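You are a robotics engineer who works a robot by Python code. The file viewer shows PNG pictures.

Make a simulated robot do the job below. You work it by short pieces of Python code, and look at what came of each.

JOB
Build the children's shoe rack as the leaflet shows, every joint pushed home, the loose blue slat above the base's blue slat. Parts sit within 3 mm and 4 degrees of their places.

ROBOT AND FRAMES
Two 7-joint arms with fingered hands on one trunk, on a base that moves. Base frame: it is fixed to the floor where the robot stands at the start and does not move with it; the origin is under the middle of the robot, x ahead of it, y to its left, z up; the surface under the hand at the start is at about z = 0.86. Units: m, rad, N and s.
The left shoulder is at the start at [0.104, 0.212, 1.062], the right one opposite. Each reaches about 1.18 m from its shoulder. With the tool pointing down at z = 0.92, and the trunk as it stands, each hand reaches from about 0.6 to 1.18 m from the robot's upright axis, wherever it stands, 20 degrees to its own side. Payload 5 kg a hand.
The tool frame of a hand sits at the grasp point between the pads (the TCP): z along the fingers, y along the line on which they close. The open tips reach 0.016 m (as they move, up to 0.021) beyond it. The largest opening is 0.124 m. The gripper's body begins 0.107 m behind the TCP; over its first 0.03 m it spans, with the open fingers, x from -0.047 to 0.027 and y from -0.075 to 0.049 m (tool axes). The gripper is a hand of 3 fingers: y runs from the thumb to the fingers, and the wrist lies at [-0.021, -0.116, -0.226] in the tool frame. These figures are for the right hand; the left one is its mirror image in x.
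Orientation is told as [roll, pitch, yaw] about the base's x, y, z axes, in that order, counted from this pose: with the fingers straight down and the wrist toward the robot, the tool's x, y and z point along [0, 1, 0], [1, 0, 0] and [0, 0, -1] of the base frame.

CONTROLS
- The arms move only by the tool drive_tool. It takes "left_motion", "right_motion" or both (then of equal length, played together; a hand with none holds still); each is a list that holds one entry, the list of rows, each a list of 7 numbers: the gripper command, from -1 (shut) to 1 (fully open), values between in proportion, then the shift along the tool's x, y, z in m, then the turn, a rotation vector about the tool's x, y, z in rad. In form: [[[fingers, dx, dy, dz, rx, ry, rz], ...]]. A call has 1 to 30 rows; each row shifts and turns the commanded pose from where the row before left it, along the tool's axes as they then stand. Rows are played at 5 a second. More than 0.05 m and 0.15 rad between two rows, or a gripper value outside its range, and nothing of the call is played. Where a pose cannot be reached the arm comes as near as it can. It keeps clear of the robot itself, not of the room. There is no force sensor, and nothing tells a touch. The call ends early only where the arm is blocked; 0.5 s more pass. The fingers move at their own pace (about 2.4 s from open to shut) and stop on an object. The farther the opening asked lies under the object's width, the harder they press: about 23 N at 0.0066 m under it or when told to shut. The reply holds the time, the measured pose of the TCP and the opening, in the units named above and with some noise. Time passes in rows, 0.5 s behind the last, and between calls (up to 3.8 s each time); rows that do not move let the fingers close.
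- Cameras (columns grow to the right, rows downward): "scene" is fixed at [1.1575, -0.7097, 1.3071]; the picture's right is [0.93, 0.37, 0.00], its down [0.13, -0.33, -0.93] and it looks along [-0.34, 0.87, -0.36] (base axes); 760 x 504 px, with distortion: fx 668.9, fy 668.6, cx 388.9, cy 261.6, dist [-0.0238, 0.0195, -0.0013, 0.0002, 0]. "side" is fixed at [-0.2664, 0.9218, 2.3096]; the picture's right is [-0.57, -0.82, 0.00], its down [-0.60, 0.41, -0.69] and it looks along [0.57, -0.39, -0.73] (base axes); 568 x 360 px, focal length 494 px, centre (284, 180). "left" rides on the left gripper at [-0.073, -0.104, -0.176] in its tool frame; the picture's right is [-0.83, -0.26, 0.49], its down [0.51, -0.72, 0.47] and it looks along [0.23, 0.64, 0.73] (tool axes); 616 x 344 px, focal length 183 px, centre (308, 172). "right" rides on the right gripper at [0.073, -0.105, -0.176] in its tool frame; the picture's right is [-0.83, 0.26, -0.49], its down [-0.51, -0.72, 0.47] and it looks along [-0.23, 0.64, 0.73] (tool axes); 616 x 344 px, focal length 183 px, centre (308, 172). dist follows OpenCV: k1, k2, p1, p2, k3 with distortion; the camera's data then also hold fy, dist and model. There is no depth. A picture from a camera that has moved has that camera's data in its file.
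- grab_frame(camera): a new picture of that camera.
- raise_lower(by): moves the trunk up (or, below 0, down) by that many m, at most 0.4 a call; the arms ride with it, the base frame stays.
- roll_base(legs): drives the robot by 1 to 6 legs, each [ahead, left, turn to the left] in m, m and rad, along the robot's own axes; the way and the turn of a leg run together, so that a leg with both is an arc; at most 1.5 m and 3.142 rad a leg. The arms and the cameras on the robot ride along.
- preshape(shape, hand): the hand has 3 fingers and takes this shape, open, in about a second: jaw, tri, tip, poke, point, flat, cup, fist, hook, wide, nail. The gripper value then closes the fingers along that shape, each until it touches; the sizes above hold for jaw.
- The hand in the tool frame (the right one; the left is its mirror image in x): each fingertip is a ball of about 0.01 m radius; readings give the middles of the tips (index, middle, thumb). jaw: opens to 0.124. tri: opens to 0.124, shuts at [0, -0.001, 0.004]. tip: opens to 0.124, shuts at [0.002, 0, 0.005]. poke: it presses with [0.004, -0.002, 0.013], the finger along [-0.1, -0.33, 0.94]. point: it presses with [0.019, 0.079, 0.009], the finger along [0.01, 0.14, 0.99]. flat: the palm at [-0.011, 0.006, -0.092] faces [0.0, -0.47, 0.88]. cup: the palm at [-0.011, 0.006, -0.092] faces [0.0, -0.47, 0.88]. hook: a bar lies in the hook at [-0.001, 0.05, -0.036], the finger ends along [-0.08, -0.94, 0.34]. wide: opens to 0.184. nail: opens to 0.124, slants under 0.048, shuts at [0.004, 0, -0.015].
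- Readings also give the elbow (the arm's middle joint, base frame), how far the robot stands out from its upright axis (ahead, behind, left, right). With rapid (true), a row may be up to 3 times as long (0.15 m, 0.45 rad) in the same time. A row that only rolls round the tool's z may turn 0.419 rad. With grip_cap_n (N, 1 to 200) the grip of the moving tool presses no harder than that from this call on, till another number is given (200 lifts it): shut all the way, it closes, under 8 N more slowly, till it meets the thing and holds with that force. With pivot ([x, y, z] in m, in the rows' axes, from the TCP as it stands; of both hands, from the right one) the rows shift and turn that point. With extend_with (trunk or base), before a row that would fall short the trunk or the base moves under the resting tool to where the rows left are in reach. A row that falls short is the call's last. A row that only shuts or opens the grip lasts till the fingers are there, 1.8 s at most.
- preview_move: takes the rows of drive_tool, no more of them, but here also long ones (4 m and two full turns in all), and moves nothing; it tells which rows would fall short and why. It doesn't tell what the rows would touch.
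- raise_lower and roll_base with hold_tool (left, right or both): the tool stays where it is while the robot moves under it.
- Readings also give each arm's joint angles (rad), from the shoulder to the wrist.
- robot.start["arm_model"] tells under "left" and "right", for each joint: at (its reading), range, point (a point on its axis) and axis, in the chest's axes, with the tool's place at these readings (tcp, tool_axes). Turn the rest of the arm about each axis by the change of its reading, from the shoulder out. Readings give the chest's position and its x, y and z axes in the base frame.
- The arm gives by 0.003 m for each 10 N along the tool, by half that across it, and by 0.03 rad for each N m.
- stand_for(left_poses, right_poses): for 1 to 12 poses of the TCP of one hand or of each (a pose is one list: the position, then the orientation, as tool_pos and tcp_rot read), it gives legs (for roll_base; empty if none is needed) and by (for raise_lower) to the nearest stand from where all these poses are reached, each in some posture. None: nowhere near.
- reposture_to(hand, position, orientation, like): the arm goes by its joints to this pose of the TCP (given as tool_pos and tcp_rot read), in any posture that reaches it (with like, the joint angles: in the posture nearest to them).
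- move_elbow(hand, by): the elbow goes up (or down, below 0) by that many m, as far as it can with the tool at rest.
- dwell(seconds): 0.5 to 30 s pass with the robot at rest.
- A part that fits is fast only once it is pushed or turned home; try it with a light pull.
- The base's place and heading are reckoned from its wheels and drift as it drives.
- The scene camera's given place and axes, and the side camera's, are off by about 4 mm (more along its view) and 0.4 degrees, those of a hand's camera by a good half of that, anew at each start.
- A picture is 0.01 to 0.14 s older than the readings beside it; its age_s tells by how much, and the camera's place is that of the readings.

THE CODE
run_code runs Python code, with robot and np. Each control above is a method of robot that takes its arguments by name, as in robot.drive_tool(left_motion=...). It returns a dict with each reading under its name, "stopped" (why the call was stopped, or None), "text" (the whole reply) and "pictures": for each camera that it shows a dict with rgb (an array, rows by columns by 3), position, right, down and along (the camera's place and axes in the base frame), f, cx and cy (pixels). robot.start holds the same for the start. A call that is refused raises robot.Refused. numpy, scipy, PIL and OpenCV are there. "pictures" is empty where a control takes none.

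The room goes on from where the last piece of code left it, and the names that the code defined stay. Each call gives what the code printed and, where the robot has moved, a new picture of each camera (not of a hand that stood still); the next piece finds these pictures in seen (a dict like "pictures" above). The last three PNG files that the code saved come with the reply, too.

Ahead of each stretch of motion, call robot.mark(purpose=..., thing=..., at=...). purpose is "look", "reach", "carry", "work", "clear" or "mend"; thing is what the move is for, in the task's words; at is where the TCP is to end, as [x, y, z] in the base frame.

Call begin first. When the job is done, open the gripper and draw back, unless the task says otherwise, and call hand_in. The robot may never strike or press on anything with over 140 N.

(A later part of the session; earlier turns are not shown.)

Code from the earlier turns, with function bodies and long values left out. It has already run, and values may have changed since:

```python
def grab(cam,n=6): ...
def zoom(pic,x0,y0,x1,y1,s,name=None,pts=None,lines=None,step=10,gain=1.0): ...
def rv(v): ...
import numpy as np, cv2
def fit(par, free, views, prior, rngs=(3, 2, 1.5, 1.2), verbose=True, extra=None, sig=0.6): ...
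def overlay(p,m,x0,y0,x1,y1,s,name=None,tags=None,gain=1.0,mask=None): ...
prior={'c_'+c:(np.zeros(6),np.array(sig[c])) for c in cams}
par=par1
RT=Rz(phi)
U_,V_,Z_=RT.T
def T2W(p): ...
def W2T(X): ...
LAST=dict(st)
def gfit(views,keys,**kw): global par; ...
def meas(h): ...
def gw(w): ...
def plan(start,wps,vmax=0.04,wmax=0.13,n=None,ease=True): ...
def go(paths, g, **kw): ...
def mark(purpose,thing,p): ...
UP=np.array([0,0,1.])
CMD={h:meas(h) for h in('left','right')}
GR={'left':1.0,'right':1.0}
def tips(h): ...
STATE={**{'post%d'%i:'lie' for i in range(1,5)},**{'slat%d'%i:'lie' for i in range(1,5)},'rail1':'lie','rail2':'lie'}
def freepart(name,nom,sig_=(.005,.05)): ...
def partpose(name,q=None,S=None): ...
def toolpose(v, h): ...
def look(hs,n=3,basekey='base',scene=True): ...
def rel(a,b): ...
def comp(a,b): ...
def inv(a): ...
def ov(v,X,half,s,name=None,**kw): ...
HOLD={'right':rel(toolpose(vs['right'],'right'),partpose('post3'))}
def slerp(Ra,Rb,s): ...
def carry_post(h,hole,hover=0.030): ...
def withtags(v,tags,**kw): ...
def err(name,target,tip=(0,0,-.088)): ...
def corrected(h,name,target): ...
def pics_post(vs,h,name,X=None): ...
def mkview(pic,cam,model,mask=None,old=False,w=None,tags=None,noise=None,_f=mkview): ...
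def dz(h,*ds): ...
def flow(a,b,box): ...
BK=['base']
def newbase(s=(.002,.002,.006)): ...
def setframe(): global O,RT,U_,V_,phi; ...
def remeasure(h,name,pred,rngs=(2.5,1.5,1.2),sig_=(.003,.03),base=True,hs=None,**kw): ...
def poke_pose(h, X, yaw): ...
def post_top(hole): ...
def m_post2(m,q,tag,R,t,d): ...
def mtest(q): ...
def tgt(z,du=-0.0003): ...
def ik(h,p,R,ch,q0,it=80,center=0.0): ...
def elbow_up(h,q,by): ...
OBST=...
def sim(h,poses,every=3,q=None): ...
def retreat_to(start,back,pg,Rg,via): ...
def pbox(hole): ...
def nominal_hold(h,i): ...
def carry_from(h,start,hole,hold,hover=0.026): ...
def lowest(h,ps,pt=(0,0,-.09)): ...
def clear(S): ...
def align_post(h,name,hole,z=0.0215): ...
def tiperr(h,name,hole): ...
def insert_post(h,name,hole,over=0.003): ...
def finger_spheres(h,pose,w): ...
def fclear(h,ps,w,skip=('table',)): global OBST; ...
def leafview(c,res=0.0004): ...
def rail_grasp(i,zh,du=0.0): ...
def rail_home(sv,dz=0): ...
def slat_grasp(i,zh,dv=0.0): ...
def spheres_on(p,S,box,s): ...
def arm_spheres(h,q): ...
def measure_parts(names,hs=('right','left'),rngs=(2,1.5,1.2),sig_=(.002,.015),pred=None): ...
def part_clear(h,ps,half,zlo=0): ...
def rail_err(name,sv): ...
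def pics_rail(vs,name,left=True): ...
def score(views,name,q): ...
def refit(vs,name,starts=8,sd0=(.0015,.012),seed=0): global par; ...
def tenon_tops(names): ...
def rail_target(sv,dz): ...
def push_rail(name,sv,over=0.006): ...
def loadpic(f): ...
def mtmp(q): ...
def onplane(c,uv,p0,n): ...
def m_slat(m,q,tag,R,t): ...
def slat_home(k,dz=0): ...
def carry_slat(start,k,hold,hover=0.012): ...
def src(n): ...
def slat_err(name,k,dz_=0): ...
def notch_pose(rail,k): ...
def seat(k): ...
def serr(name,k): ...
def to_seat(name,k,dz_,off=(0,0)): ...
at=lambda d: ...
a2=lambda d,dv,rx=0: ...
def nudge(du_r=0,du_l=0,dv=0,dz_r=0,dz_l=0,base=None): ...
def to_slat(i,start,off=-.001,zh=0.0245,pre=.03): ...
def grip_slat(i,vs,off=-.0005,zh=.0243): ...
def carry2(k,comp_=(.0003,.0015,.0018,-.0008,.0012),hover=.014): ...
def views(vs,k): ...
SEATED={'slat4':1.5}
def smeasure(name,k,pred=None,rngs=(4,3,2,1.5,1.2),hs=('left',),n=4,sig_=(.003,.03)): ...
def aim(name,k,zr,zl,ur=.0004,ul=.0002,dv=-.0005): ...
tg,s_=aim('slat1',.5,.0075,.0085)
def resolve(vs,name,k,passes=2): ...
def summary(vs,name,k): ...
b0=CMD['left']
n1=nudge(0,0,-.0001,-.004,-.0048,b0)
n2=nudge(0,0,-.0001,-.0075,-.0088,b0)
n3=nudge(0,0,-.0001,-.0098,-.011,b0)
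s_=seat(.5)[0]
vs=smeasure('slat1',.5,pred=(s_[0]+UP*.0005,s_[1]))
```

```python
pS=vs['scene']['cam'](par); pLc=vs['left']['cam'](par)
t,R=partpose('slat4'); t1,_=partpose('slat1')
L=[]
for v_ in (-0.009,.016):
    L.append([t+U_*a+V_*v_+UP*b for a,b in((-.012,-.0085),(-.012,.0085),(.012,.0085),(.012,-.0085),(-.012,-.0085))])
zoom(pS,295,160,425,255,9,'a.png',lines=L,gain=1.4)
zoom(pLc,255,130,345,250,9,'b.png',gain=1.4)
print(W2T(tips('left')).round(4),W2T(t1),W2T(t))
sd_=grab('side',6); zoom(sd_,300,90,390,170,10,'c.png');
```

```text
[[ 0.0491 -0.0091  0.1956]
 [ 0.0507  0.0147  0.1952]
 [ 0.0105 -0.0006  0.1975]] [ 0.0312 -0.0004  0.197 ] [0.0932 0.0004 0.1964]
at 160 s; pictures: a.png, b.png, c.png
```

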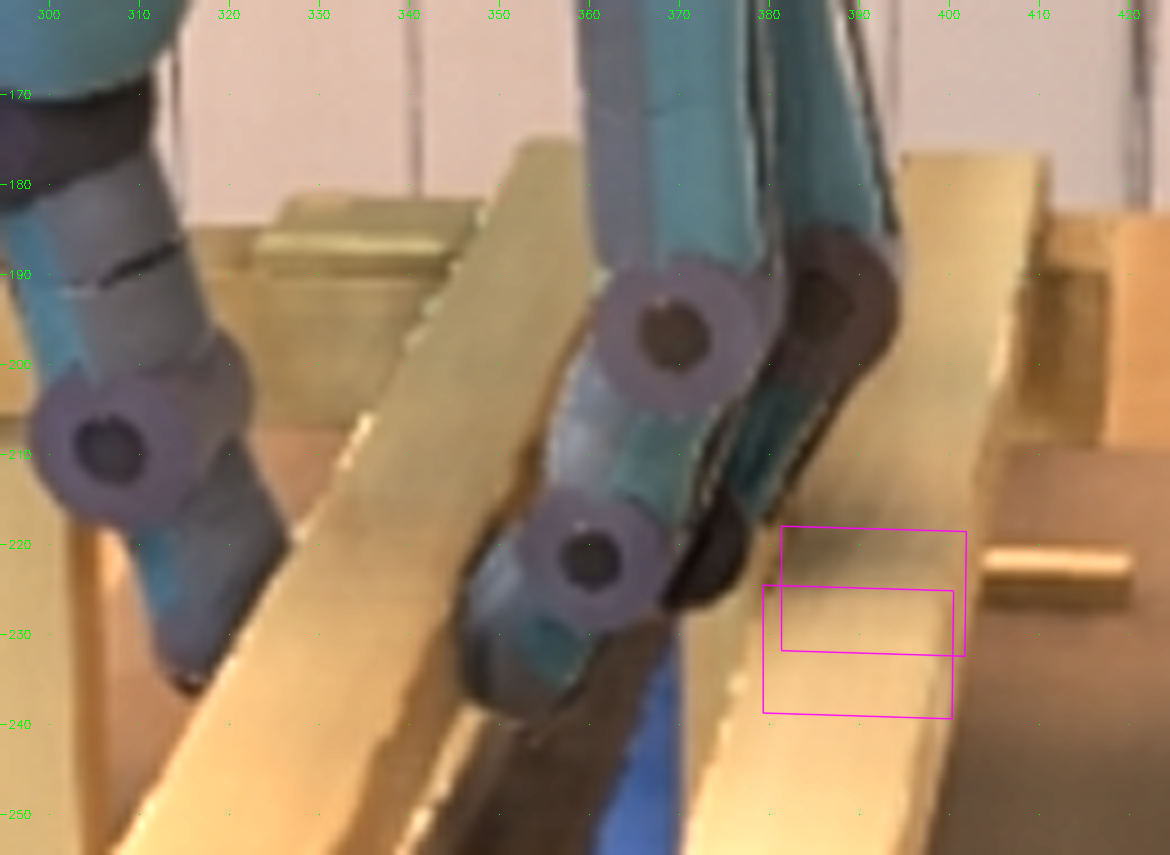

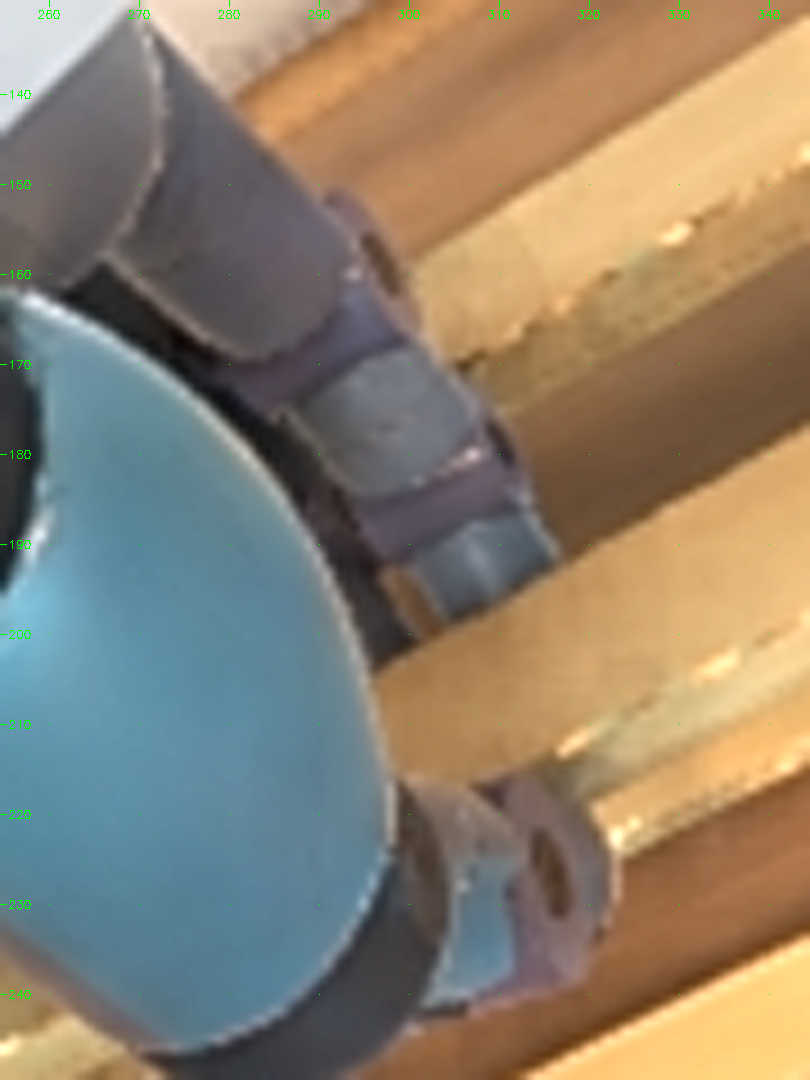

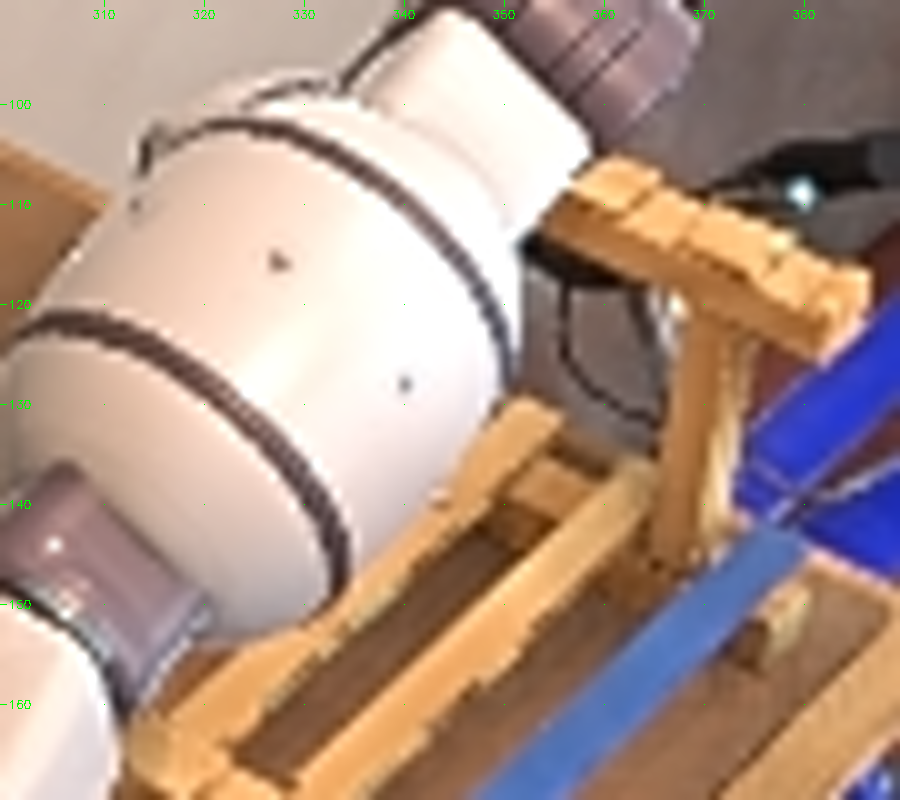

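```python
old={k:par[k].copy() for k in('slat2','slat3')}
q,sd=fit(par,['slat2','slat3'],list(vs.values()),prior,rngs=(4,3,2,1.5))
for k in old: print(k,(np.r_[(np.r_[q[k][:2]-old[k][:2],0]@RT)[:2],q[k][2]-old[k][2]]*1000).round(1),sd[k])
ov(vs['scene'],T2W([-.03,.3,.02]),(50,40),10,'a.png');
```

```text
views [(1044, 0.24), (1127, 0.25)]
slat2 [-5.2 -0.4 11.7] [0.001  0.0012 0.006 ]
slat3 [-0.4  0.5  1.8] [0.0006 0.001  0.0035]
at 160 s; pictures: a.png
```

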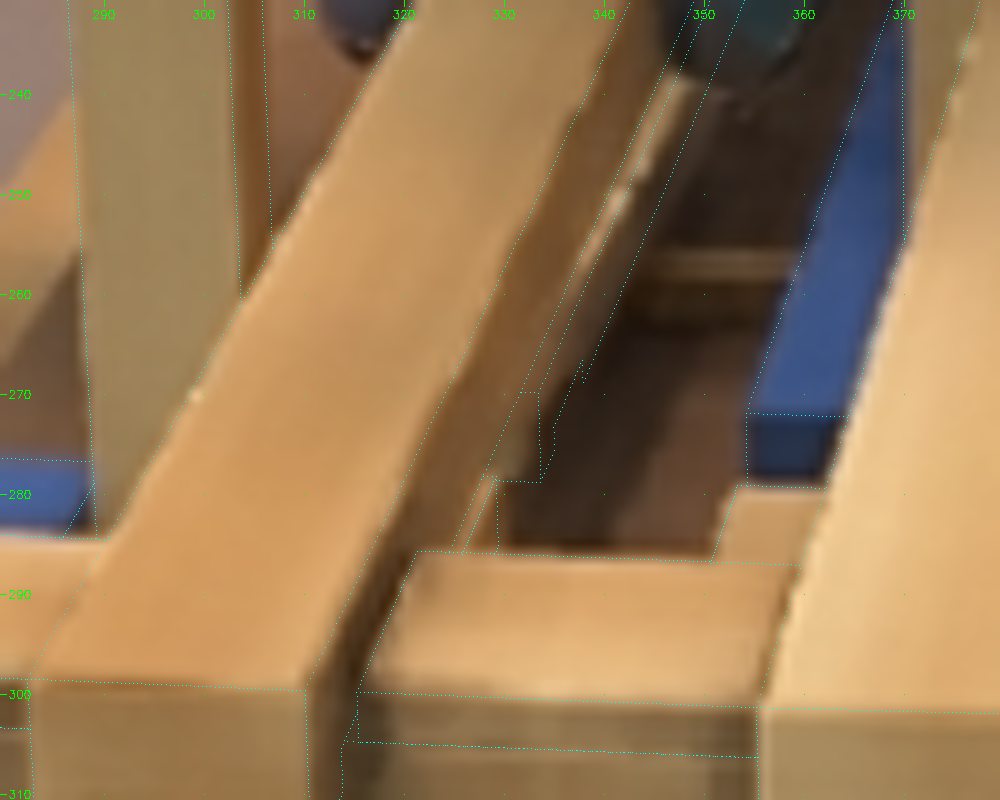

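```python
SEATED['slat1']=.5
OBST['top1']=([.019,-.22,.188],[.043,.22,.206])
LEAN=np.radians(5)
def slat_grasp2(i,zh):
    g=slat_grasp(i,zh); A=g[1][:,1]; ax=np.cross(UP,A)
    return g[0],rv(-ax*LEAN)@g[1]
def to_slat(i,start,off=-.001,zh=0.025,pre=.03):
    g=slat_grasp2(i,zh); g=(g[0]+U_*off,g[1]); a=W2T(start[0]); b=W2T(g[0])
    ps=plan(start,[(T2W([a[0]-.002,a[1]+.003,.245]),slerp(start[1],g[1],.2)),(T2W([a[0]+(b[0]-a[0])*.3,.16,.265]),g[1]),(T2W([a[0]+(b[0]-a[0])*.75,.34,.235]),g[1]),(T2W([b[0],b[1]-.012,.115]),g[1]),(g[0]+UP*pre,g[1])],vmax=.045)
    return g,ps
g2,ps2=to_slat(2,CMD['left']); print('tool z in table',g2[1][:,2]@RT,'y',g2[1][:,1]@RT)
q=sim('left',ps2+[g2],every=4); fclear('left',ps2,.032)
hold=rel(g2,partpose('slat2'))
q=sim('left',carry_slat(g2,-0.5,hold,hover=.014),q=q,every=4)
e=comp(slat_home(-.5),inv(hold)); g3,ps3=to_slat(3,e); q=sim('left',ps3+[g3],every=4,q=q)
q=sim('left',carry_slat(g3,-1.5,rel(g3,partpose('slat3')),hover=.014),q=q,every=4)
```

```text
tool z in table [ 0.0872 -0.0002 -0.9962] y [ 0.9962 -0.0023  0.0872]
3 tcp [0.02  0.089 0.262] e0.000 q [ 2.07  0.64 -1.31  2.16  1.01 -1.71  1.41] m0.29 dq0.10 elb [-0.16  0.54  0.38] clr 0.119 hand/top1
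7 tcp [-0.005  0.258  0.255] e0.000 q [ 2.06  1.06 -1.31  2.32  1.06 -1.53  1.23] m0.19 dq0.11 elb [-0.3   0.68  0.38] clr 0.120 hand/top1
11 tcp [-0.029  0.418  0.199] e0.000 q [ 1.95  1.46 -1.33  2.33  1.07 -1.22  0.96] m0.18 dq0.09 elb [-0.47  0.76  0.36] clr 0.190 cam/railL
15 tcp [-0.036  0.509  0.072] e0.000 q [ 1.78  1.61 -1.49  2.24  0.9  -0.87  0.9 ] m0.28 dq0.07 elb [-0.54  0.77  0.36] clr 0.108 hand/slats
17 tcp [-0.036  0.51   0.025] e0.000 q [ 1.72  1.59 -1.55  2.21  0.78 -0.8   0.97] m0.30 dq0.08 elb [-0.53  0.76  0.36] clr 0.061 hand/slats
left 18 rows; worst clearance 0.061 hand/slats row 17 max err 0.0001
finger clearance [0.004, 0.028, 0.038, 0.042, 0.045, 0.045, 0.042, 0.043, 0.069, 0.104, 0.141, 0.155, 0.13, 0.099, 0.061, 0.028, 0.011] finger/top1
3 tcp [-0.036  0.5    0.151] e0.000 q [ 1.87  1.61 -1.39  2.26  1.07 -1.01  0.81] m0.25 dq0.08 elb [-0.54  0.77  0.37] clr 0.186 hand/slats
7 tcp [-0.035  0.396  0.246] e0.000 q [ 2.    1.41 -1.26  2.34  1.15 -1.33  0.97] m0.17 dq0.09 elb [-0.45  0.75  0.37] clr 0.202 hand/top1
11 tcp [-0.034  0.239  0.255] e0.000 q [ 2.05  1.04 -1.28  2.38  1.07 -1.59  1.3 ] m0.13 dq0.10 elb [-0.28  0.68  0.38] clr 0.123 hand/top1
15 tcp [-0.032  0.081  0.247] e0.000 q [ 2.14  0.65 -1.41  2.29  1.02 -1.72  1.57] m0.22 dq0.09 elb [-0.16  0.54  0.41] clr 0.112 hand/top1
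19 tcp [-0.032 -0.     0.218] e0.000 q [ 2.2   0.46 -1.55  2.2   1.   -1.68  1.72] m0.31 dq0.03 elb [-0.12  0.46  0.43] clr 0.085 hand/top1
20 tcp [-0.032 -0.     0.218] e0.000 q [ 2.22  0.46 -1.57  2.2   1.01 -1.67  1.73] m0.31 dq0.02 elb [-0.12  0.46  0.44] clr 0.085 hand/top1
left 21 rows; worst clearance 0.076 hand/slats row 0 max err 0.0001
3 tcp [-0.024  0.093  0.263] e0.000 q [ 2.33  0.69 -1.58  2.27  1.11 -1.58  1.6 ] m0.24 dq0.10 elb [-0.18  0.56  0.47] clr 0.125 hand/top1
7 tcp [-0.002  0.259  0.255] e0.000 q [ 2.31  1.08 -1.6   2.31  1.1  -1.41  1.28] m0.20 dq0.09 elb [-0.31  0.69  0.43] clr 0.120 hand/top1
11 tcp [0.017 0.415 0.199] e0.000 q [ 2.23  1.38 -1.65  2.23  1.07 -1.17  0.97] m0.29 dq0.07 elb [-0.43  0.75  0.38] clr 0.185 cam/railL
15 tcp [0.023 0.503 0.072] e0.000 q [ 2.08  1.49 -1.78  2.11  0.92 -0.87  0.89] m0.40 dq0.06 elb [-0.48  0.76  0.36] clr 0.107 hand/slats
17 tcp [0.023 0.505 0.025] e0.000 q [ 2.02  1.47 -1.82  2.09  0.82 -0.8   0.96] m0.42 dq0.07 elb [-0.47  0.76  0.35] clr 0.061 hand/slats
left 18 rows; worst clearance 0.061 hand/slats row 17 max err 0.0000
3 tcp [0.021 0.494 0.152] e0.000 q [ 2.18  1.49 -1.7   2.15  1.07 -1.01  0.81] m0.37 dq0.07 elb [-0.48  0.76  0.37] clr 0.188 hand/slats
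7 tcp [-0.002  0.389  0.247] e0.000 q [ 2.3   1.35 -1.6   2.27  1.15 -1.27  1.  ] m0.24 dq0.09 elb [-0.42  0.74  0.4 ] clr 0.191 hand/top1
11 tcp [-0.04   0.234  0.255] e0.000 q [ 2.32  1.05 -1.58  2.4   1.11 -1.48  1.38] m0.12 dq0.10 elb [-0.3   0.68  0.44] clr 0.123 hand/railL
15 tcp [-0.088  0.082  0.247] e0.000 q [ 2.35  0.65 -1.59  2.41  1.13 -1.64  1.76] m0.10 dq0.11 elb [-0.17  0.54  0.48] clr 0.134 hand/railL
19 tcp [-0.093 -0.     0.218] e0.000 q [ 2.38  0.43 -1.69  2.33  1.11 -1.63  1.92] m0.19 dq0.02 elb [-0.13  0.45  0.51] clr 0.121 hand/top1
20 tcp [-0.093 -0.     0.218] e0.000 q [ 2.39  0.43 -1.7   2.33  1.11 -1.62  1.92] m0.19 dq0.01 elb [-0.13  0.45  0.51] clr 0.121 hand/top1
left 21 rows; worst clearance 0.077 hand/slats row 0 max err 0.0000
at 160 s; pictures: none, as the robot has not moved
```

```python
def release_and_reach(i,g,ps,thing,prev):
    mark('clear',prev,CMD['left'][0]+UP*.04)
    go({'left':dz('left',0)},{'left':gw(.028)})
    assert LAST['left_gripper_width']>.026
    mark('reach',thing,g[0])
    ps=ps+[ps[-1]]
    go({'left':ps},{'left':[gw(.028)]*2+[gw(.036)]*(len(ps)-2)})
    keys=[freepart(n_,partpose(n_),(.0012,.01)) for n_ in ['rail1','rail2']+list(SEATED)]+[newbase()]
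    vs=look(['left'],basekey=BK[-1]); loose=[s for s in('slat1','slat2','slat3') if STATE[s]=='lie']
    old={k:par[k].copy() for k in loose}
    sd=gfit(list(vs.values()),keys+loose,rngs=(2.5,2,1.5,1.2)); setframe()
    print({k:((par[k]-old[k])*1000).round(1) for k in loose})
    s0=list(SEATED)[-1]; h_=HOLD['left']; summary(vs,s0,SEATED[s0]); HOLD['left']=h_
    print(W2T(toolpose(vs['left'],'left')[0]),W2T(slat_grasp(i,.025)[0]))
    v=vs['left']; overlay(v['cam'](par),v['model'](par),160,60,600,344,3,'a.png')
    return vs
vs=release_and_reach(2,g2,ps2,'plain slat','plain slat')
```

```text
["left joints allow a turn about the tool's z of: [4.189, -2.094]"]
left t 161.5 tcp(T) [ 32.3  -1.1 198.9] meas-cmd mm [ 0.1 -0.4  0.3] mrad [ 5.9 -2.8 -2.5] w 0.0277 elb [-0.11  0.45  0.31] q [ 1.91  0.44 -1.28  2.02  0.91 -1.78  1.41]
["left joints allow a turn about the tool's z of: [3.665, -2.094]"]
left t 165.6 tcp(T) [-34.9 509.5  53.7] meas-cmd mm [ 1.5 -0.8 -1.3] mrad [ 4.  -0.7  1. ] w 0.0374 elb [-0.54  0.77  0.37] q [ 1.52  1.6  -1.29  2.22  0.85 -0.83  0.93]
views [(329, 0.23), (1207, 0.21)]
{'slat2': array([-1.3, -0.4, -8. ]), 'slat3': array([ 0.4, -0.1, -2. ])}
base total [-0.1 -0.2  1.4] cam noise [ 0.3 -0.3 -0.8  0.9  1.2 -0.5]
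rail1 near/far [[0.8, -0.7, 0.2], [0.8, -0.1, 0.4]]
rail2 near/far [[0.6, 0.8, 0.8], [0.6, 0.8, 0.6]]
slat4 vs notches: right [ 0.03 -0.18 -0.93] left [ 0.16  0.04 -2.02] roll deg -0.93 span 379.8
slat1 vs notches: right [-0.45 -1.1  -0.51] left [-1.07 -0.64 -1.07] roll deg 0.01 span 379.5
hold [-508.8   79.4 -138. ]
[-0.0355  0.5086  0.0541] [-0.037   0.5103  0.025 ]
at 166 s; pictures: scene, left, side, a.png
```

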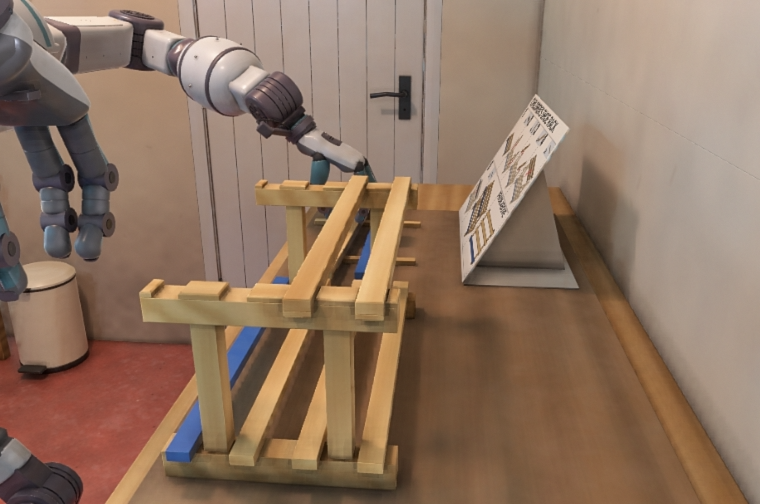

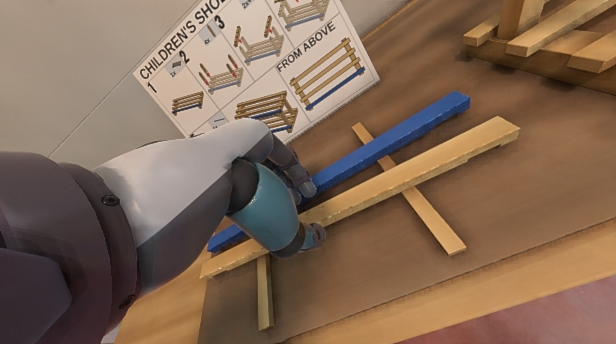

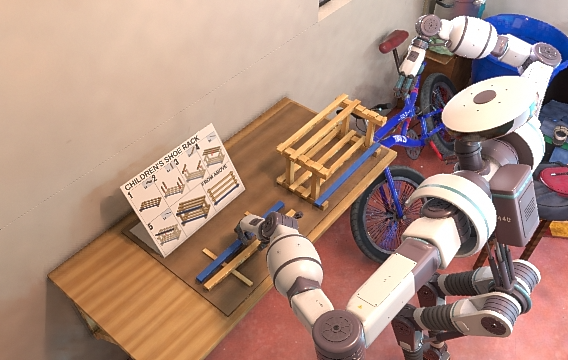

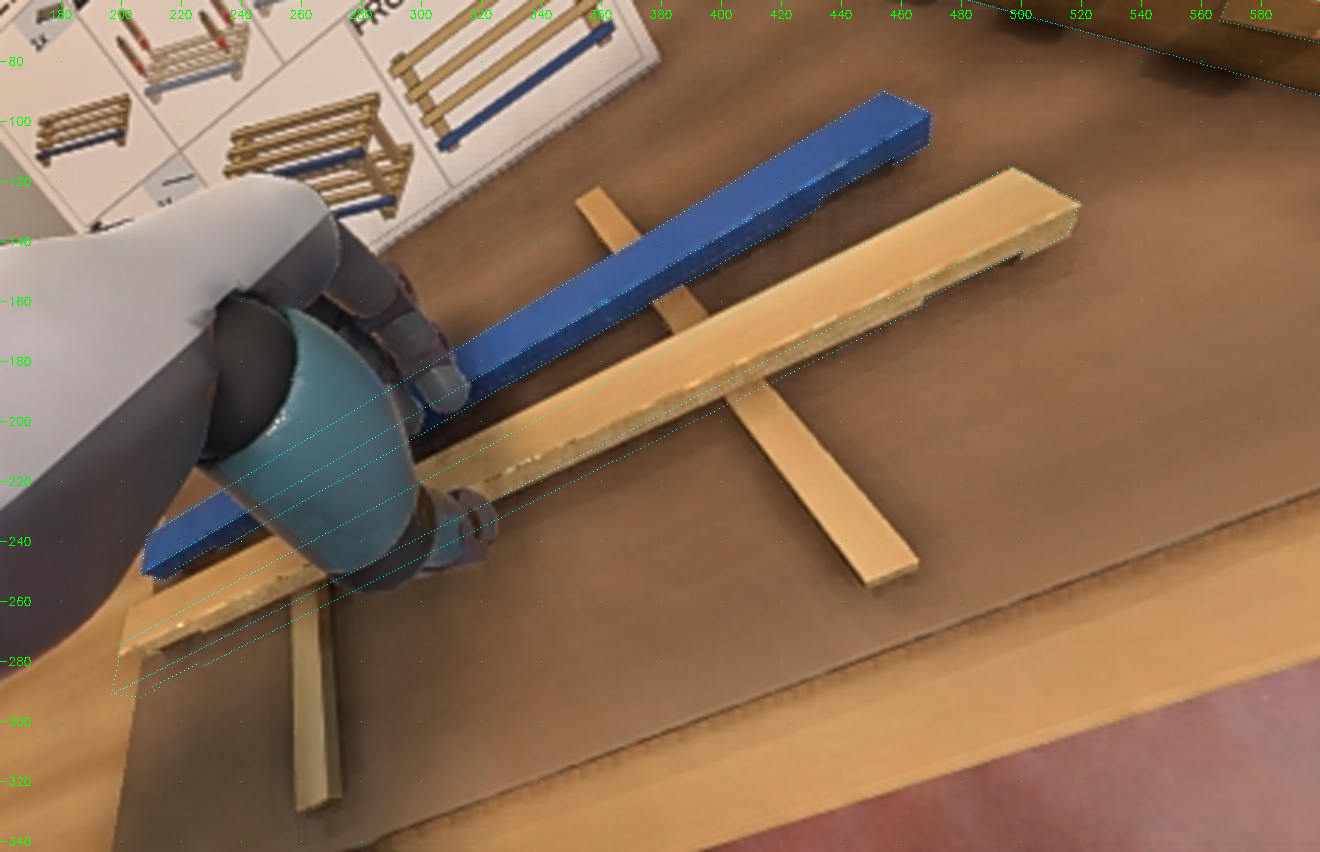

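```python
best=[]
x,y,a=np.array([0.6296,0.4227,0.2863])
for da in(-.035,-.045,-.055):
    c=np.array([x,y,0])+U_*(-da*.2); q={**par,'slat2':np.array([c[0],c[1],a+da])}
    prior['slat2']=(q['slat2'].copy(),np.array([.01,.01,.05]))
    q,sd=fit(q,['slat2'],[withtags(v,['slat2']) for v in vs.values()],prior,rngs=(4,3,2,1.5,1.2),verbose=False)
    best.append((score(list(vs.values()),'slat2',q),q['slat2'])); print(best[-1])
par['slat2']=max(best,key=lambda b:b[0])[1]; prior['slat2']=(par['slat2'].copy(),np.array([.005,.005,.02]))
sd=gfit(list(vs.values()),['slat2','slat3'],rngs=(2,1.5,1.2))
for n_ in('slat2','slat3'):
    t,R=partpose(n_); print(n_,W2T(t),np.degrees(par[n_][2]-par[BK[-1]][2]),W2T(t+R[:,1]*.22),W2T(t-R[:,1]*.22))
print(W2T(toolpose(vs['left'],'left')[0]),W2T(tips('left')))
v=vs['left']; overlay(v['cam'](par),v['model'](par),160,60,600,344,3,'a.png');
```

```text
(np.float64(134.80927666676533), array([0.6367, 0.4245, 0.2347]))
(np.float64(134.79339409816708), array([0.6367, 0.4245, 0.2347]))
(np.float64(134.77580436435153), array([0.6367, 0.4245, 0.2347]))
views [(381, 0.15), (1238, 0.21)]
slat2 [-0.0285  0.51    0.0189] -3.040929647892501 [-0.0168  0.7297  0.0189] [-0.0402  0.2903  0.0189]
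slat3 [0.0235 0.5044 0.0189] -0.1440779440907307 [0.0241 0.7244 0.0189] [0.023  0.2844 0.0189]
[-0.0356  0.5086  0.054 ] [[-0.0077  0.5018  0.0508]
 [-0.0088  0.5253  0.0513]
 [-0.0634  0.5098  0.0484]]
at 166 s; pictures: a.png
```

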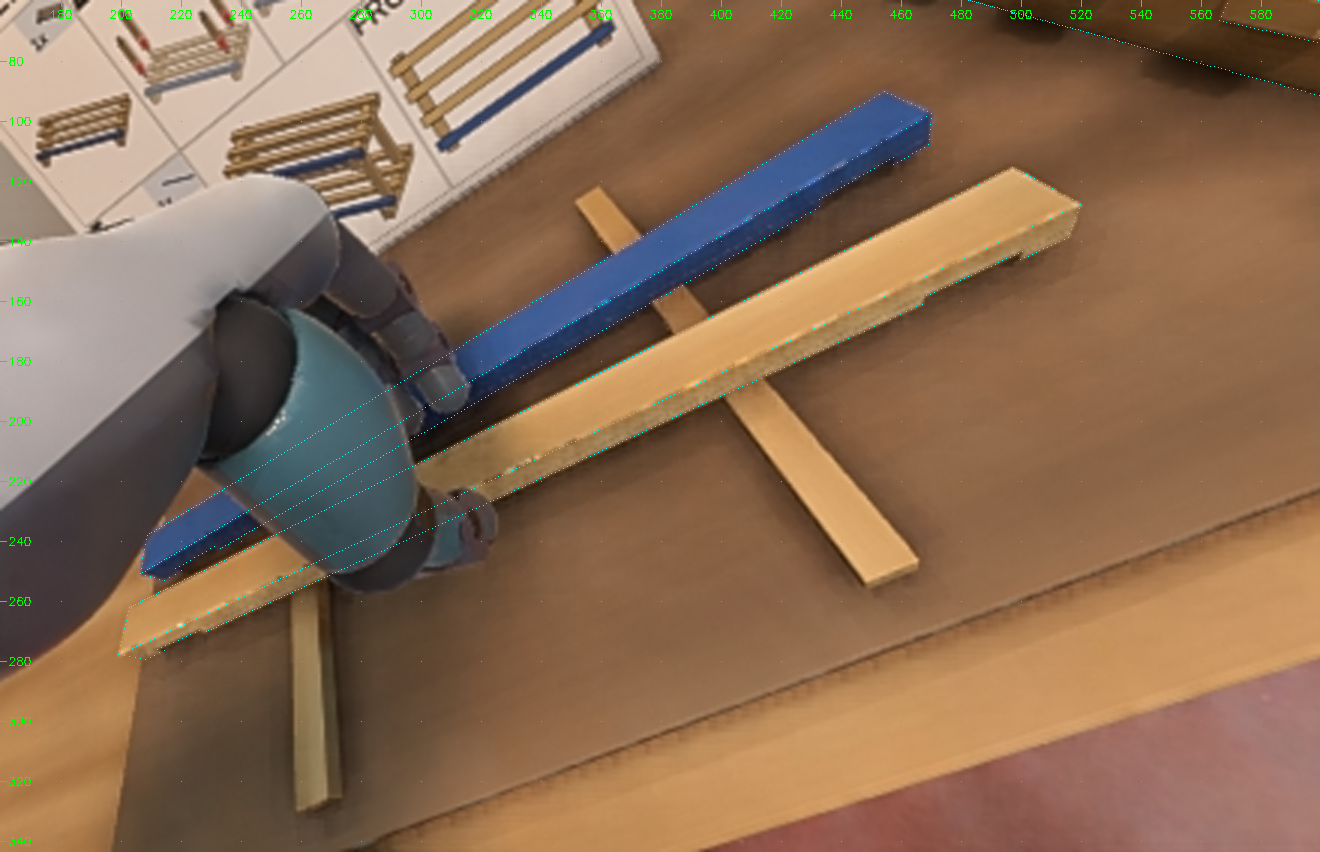

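```python
tp=toolpose(vs['left'],'left'); dlt=CMD['left'][0]-tp[0]; Rg=CMD['left'][1]
P=lambda u,z:(T2W([u,.510,z])+dlt,Rg)
mark('reach','plain slat',T2W([-.044,.51,.025]))
go({'left':[P(-.032,.044),P(-.0315,.036),P(-.0335,.032),P(-.0385,.0285),P(-.044,.0252)]},{'left':GR['left']})
go({'left':dz('left',0)},{'left':-1})
print(W2T(tips('left')).round(4))
pm=meas('left')[0]; pred=(np.r_[pm[:2]-U_[:2]*.0005,partpose('slat2')[0][2]],rv(UP*.005)@RT)
vs=remeasure('left','slat2',pred,rngs=(4,3,2,1.5,1.2),base=False,hs=['left'])
err('slat2',pred,tip=(0,-.19,0)); err('slat2',pred,tip=(0,.19,0))
v=vs['left']; overlay(v['cam'](par),v['model'](par),160,60,600,344,3,'a.png');
```

```text
["left joints allow a turn about the tool's z of: [3.665, -2.094]"]
left t 166.9 tcp(T) [-43.7 513.   26. ] meas-cmd mm [ 1.3  1.3 -0.2] mrad [2.  1.3 1.9] w 0.0375 elb [-0.54  0.77  0.36] q [ 1.48  1.6  -1.32  2.22  0.77 -0.79  0.98]
["left joints allow a turn about the tool's z of: [3.665, -2.094]"]
left t 168.4 tcp(T) [-43.5 512.8  25.7] meas-cmd mm [ 1.5  1.1 -0.5] mrad [2.  2.3 1.9] w 0.0177 elb [-0.54  0.77  0.36] q [ 1.48  1.6  -1.32  2.22  0.77 -0.79  0.98]
[[-0.0248  0.5037  0.0219]
 [-0.0249  0.5282  0.0222]
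 [-0.064   0.5126  0.0208]]
views [(336, 0.18), (1210, 0.21)]
  moved vs pred [ 0.4 -2.2  0.1 -1.1 -8.8 29.8] sd [ 0.4  0.5  0.5  3.3 19.4  2.3]
  hold [-1.1 -0.5  7.4] noise [ 0.3 -0.5 -0.9  1.2  1.4 -0.4]
slat2 tip-home mm [ 6.07 -2.08  0.31] centre [ 0.42 -2.19  0.06] rot deg [-0.06 -0.51  1.71]
slat2 tip-home mm [-5.24 -2.3  -0.18] centre [ 0.42 -2.19  0.06] rot deg [-0.06 -0.51  1.71]
at 168 s; pictures: scene, left, side, a.png
```

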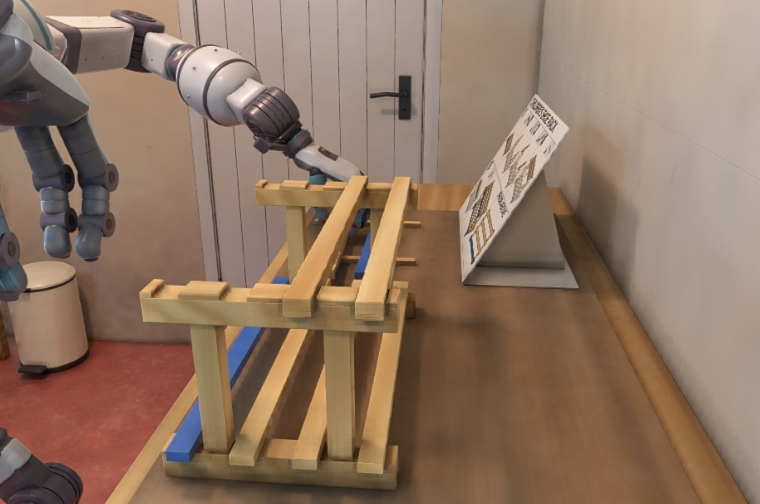

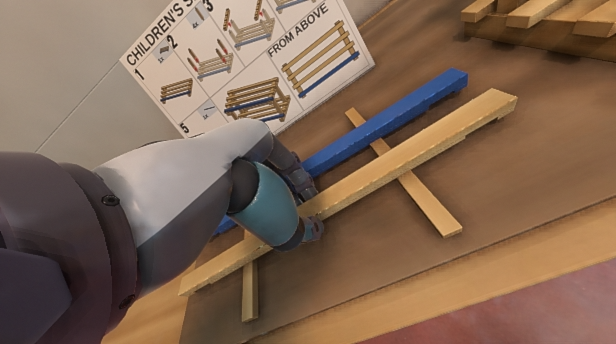

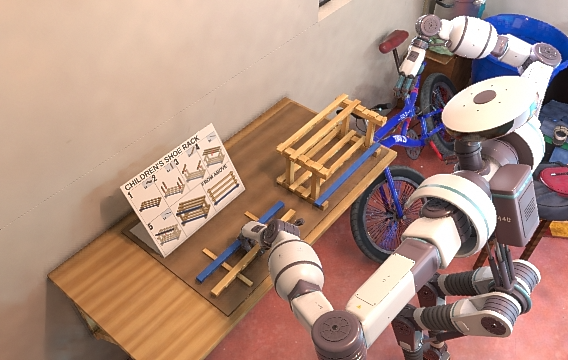

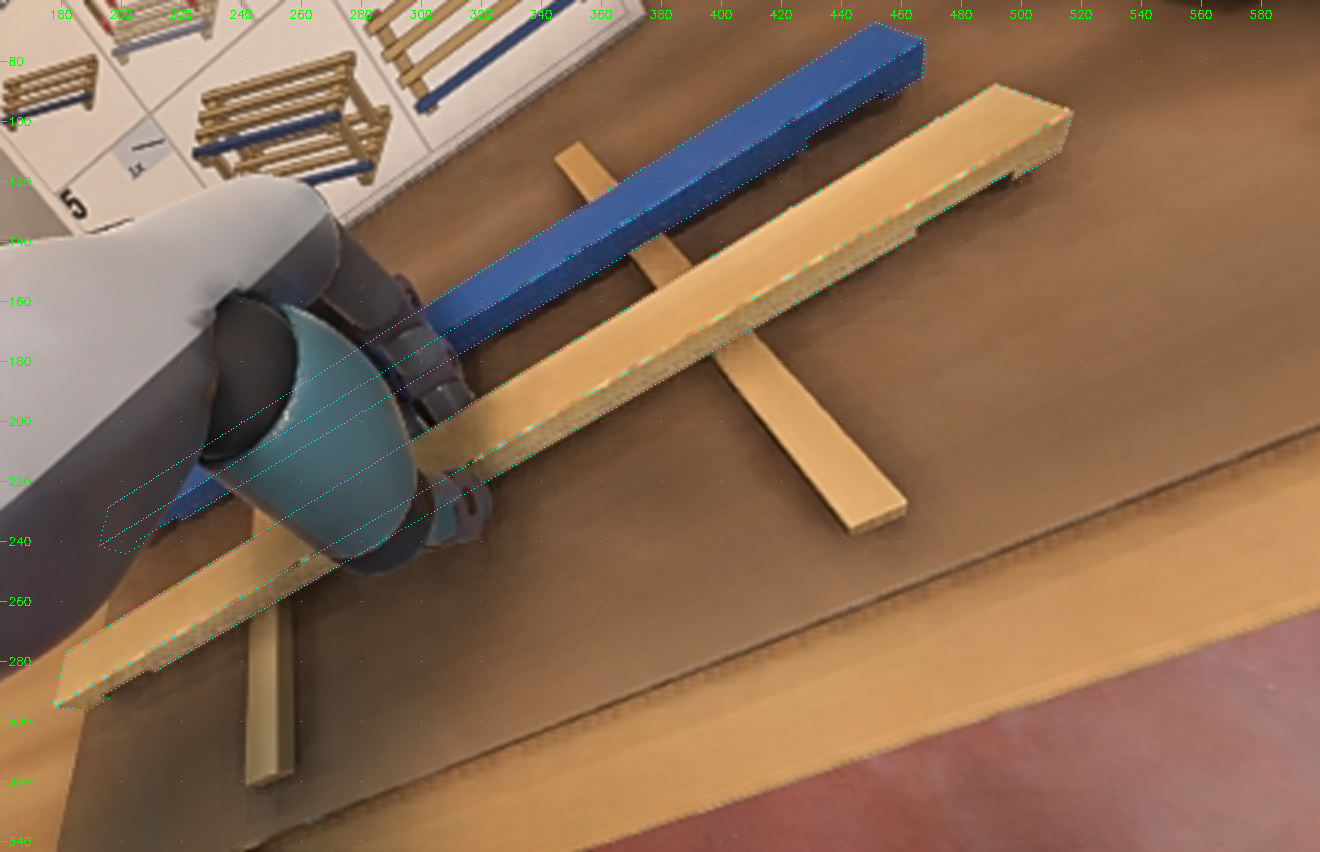

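```python
psc=carry2(-0.5,comp_=(0,0,.0005,0,0),hover=.015)
sim('left',psc,every=0); part_clear('left',psc,(.012,.22),-.009)
mark('carry','plain slat',psc[-1][0]-UP*.015)
go({'left':psc},{'left':-1})
vs=smeasure('slat2',-0.5,pred=comp(meas('left'),HOLD['left']),rngs=(6,4,3,2,1.5,1.2)); views(vs,-.5)
```

```text
left 21 rows; worst clearance 0.077 hand/slats row 0 max err 0.0001
part clearance [0.07, 0.071, 0.085, 0.078, 0.063, 0.045, 0.027, 0.031, 0.035, 0.038, 0.039, 0.04, 0.039, 0.038, 0.036, 0.034, 0.03, 0.017, 0.008, 0.004, 0.004]
["left joints allow a turn about the tool's z of: [4.363, -1.396]"]
left t 172.9 tcp(T) [-29.2   0.7 217.7] meas-cmd mm [ 1.5 -0.8 -2.2] mrad [-0.6 -1.5 -0.2] w 0.0179 elb [-0.12  0.47  0.36] q [ 2.04  0.46 -1.38  2.2   0.93 -1.79  1.58]
views [(1045, 0.26), (1201, 0.22)]
base total [-0.  -0.3  1.3]
rail1 near/far [[0.6, 0.1, 0.1], [0.6, 0.2, 0.3]]
rail2 near/far [[0.1, 1.5, 0.4], [0.1, 0.8, 0.6]]
slat4 vs notches: right [ 0.69 -0.1  -0.95] left [ 0.53 -0.28 -1.57] roll deg -1.01 span 380.2
slat1 vs notches: right [ 0.06 -1.09 -0.62] left [-0.97 -0.85 -1.73] roll deg -0.07 span 379.7
slat2 vs notches: right [-0.87 -0.97 11.76] left [-0.5  -0.3  14.04] roll deg -1.18 span 379.3
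hold [-0.7 -2.9  7.6]
at 173 s; pictures: scene, left, side, a.png
```

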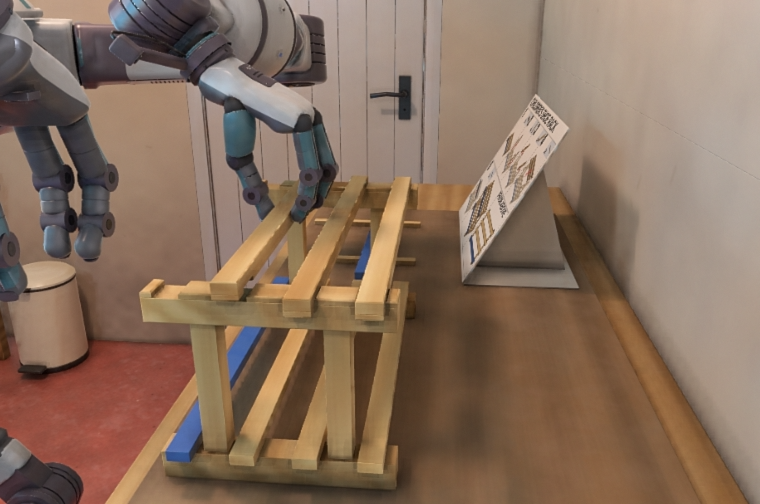

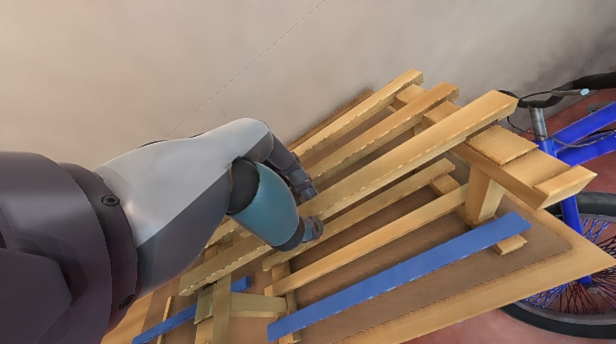

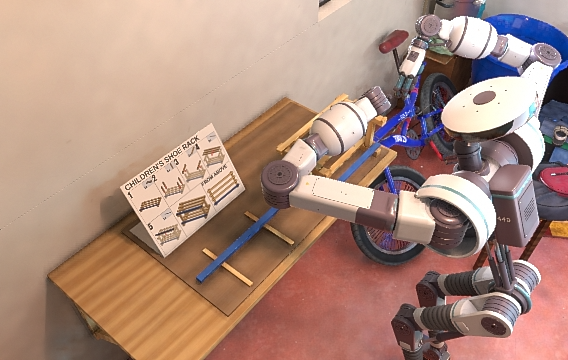

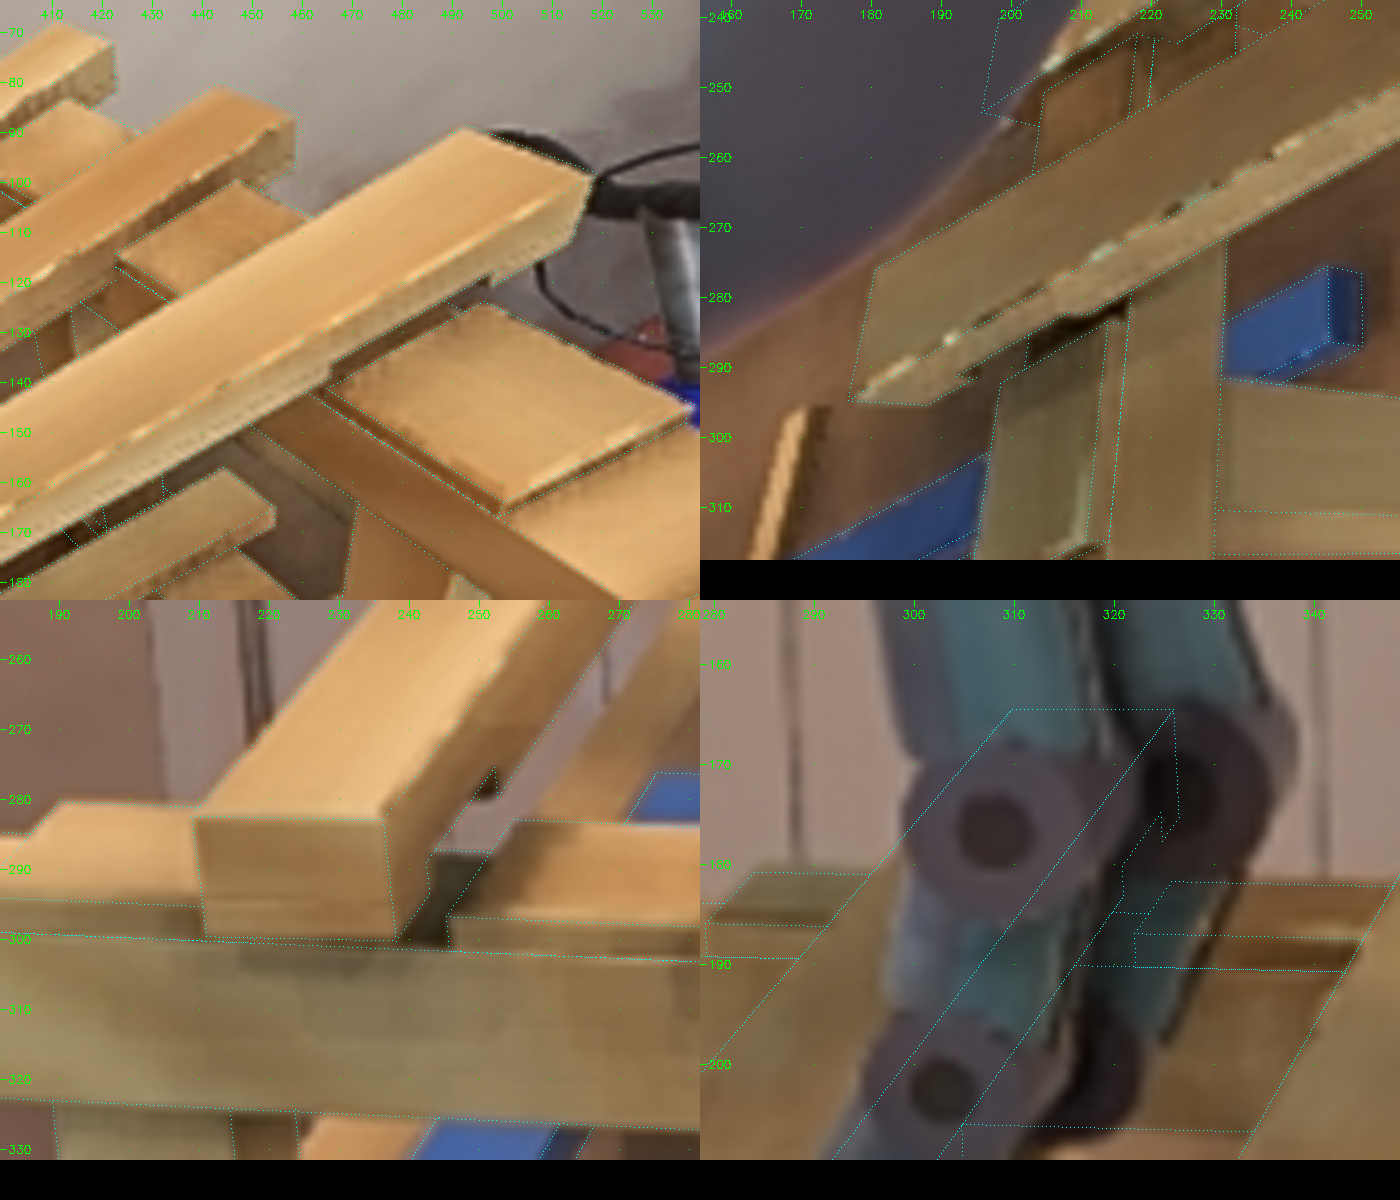

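```python
pp=partpose('slat2'); h0=rel(CMD['left'],pp)
n1=nudge(.0011,.0004,.0001,-.0043,-.0058)
go({'left':[n1,n1]},{'left':-1})
vs=smeasure('slat2',-0.5,pred=comp(CMD['left'],h0)); resolve(vs,'slat2',-.5,1); views(vs,-.5)
```

```text
["left joints allow a turn about the tool's z of: [4.363, -1.396]"]
left t 173.6 tcp(T) [-29.2   2.1 212.2] meas-cmd mm [ 0.8  0.4 -2.6] mrad [ 1.4 -1.4 -2.2] w 0.0182 elb [-0.11  0.46  0.36] q [ 2.03  0.46 -1.38  2.2   0.92 -1.78  1.58]
views [(1044, 0.25), (1209, 0.22)]
base total [-0.  -0.2  1.3]
rail1 near/far [[0.5, 0.5, -0.1], [0.5, 0.3, 0.4]]
rail2 near/far [[0.2, 1.4, 0.5], [0.2, 0.8, 0.5]]
slat4 vs notches: right [ 0.59 -0.18 -0.96] left [ 0.52 -0.18 -1.68] roll deg -1.11 span 380.0
slat1 vs notches: right [-0.13 -0.82 -0.71] left [-0.83 -0.64 -1.7 ] roll deg -0.11 span 379.8
slat2 vs notches: right [-0.55 -0.86  8.87] left [ 1.12 -0.49  8.07] roll deg -2.09 span 379.6
hold [-1.4 -2.7  7.5]
views [(1044, 0.25), (1209, 0.22)]
base total [-0.  -0.2  1.3] cam noise [-0.7 -1.8 -0.5  1.6 -0.2 -1.4]
rail1 near/far [[0.5, 0.5, -0.1], [0.5, 0.3, 0.4]]
rail2 near/far [[0.2, 1.4, 0.5], [0.2, 0.8, 0.5]]
slat4 vs notches: right [ 0.59 -0.18 -0.96] left [ 0.52 -0.18 -1.68] roll deg -1.11 span 380.0
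slat1 vs notches: right [-0.13 -0.82 -0.71] left [-0.83 -0.64 -1.7 ] roll deg -0.11 span 379.8
slat2 vs notches: right [-0.55 -0.86  8.87] left [ 1.12 -0.49  8.07] roll deg -2.09 span 379.6
hold [-1.4 -2.7  7.5]
at 174 s; pictures: scene, left, side, a.png
```

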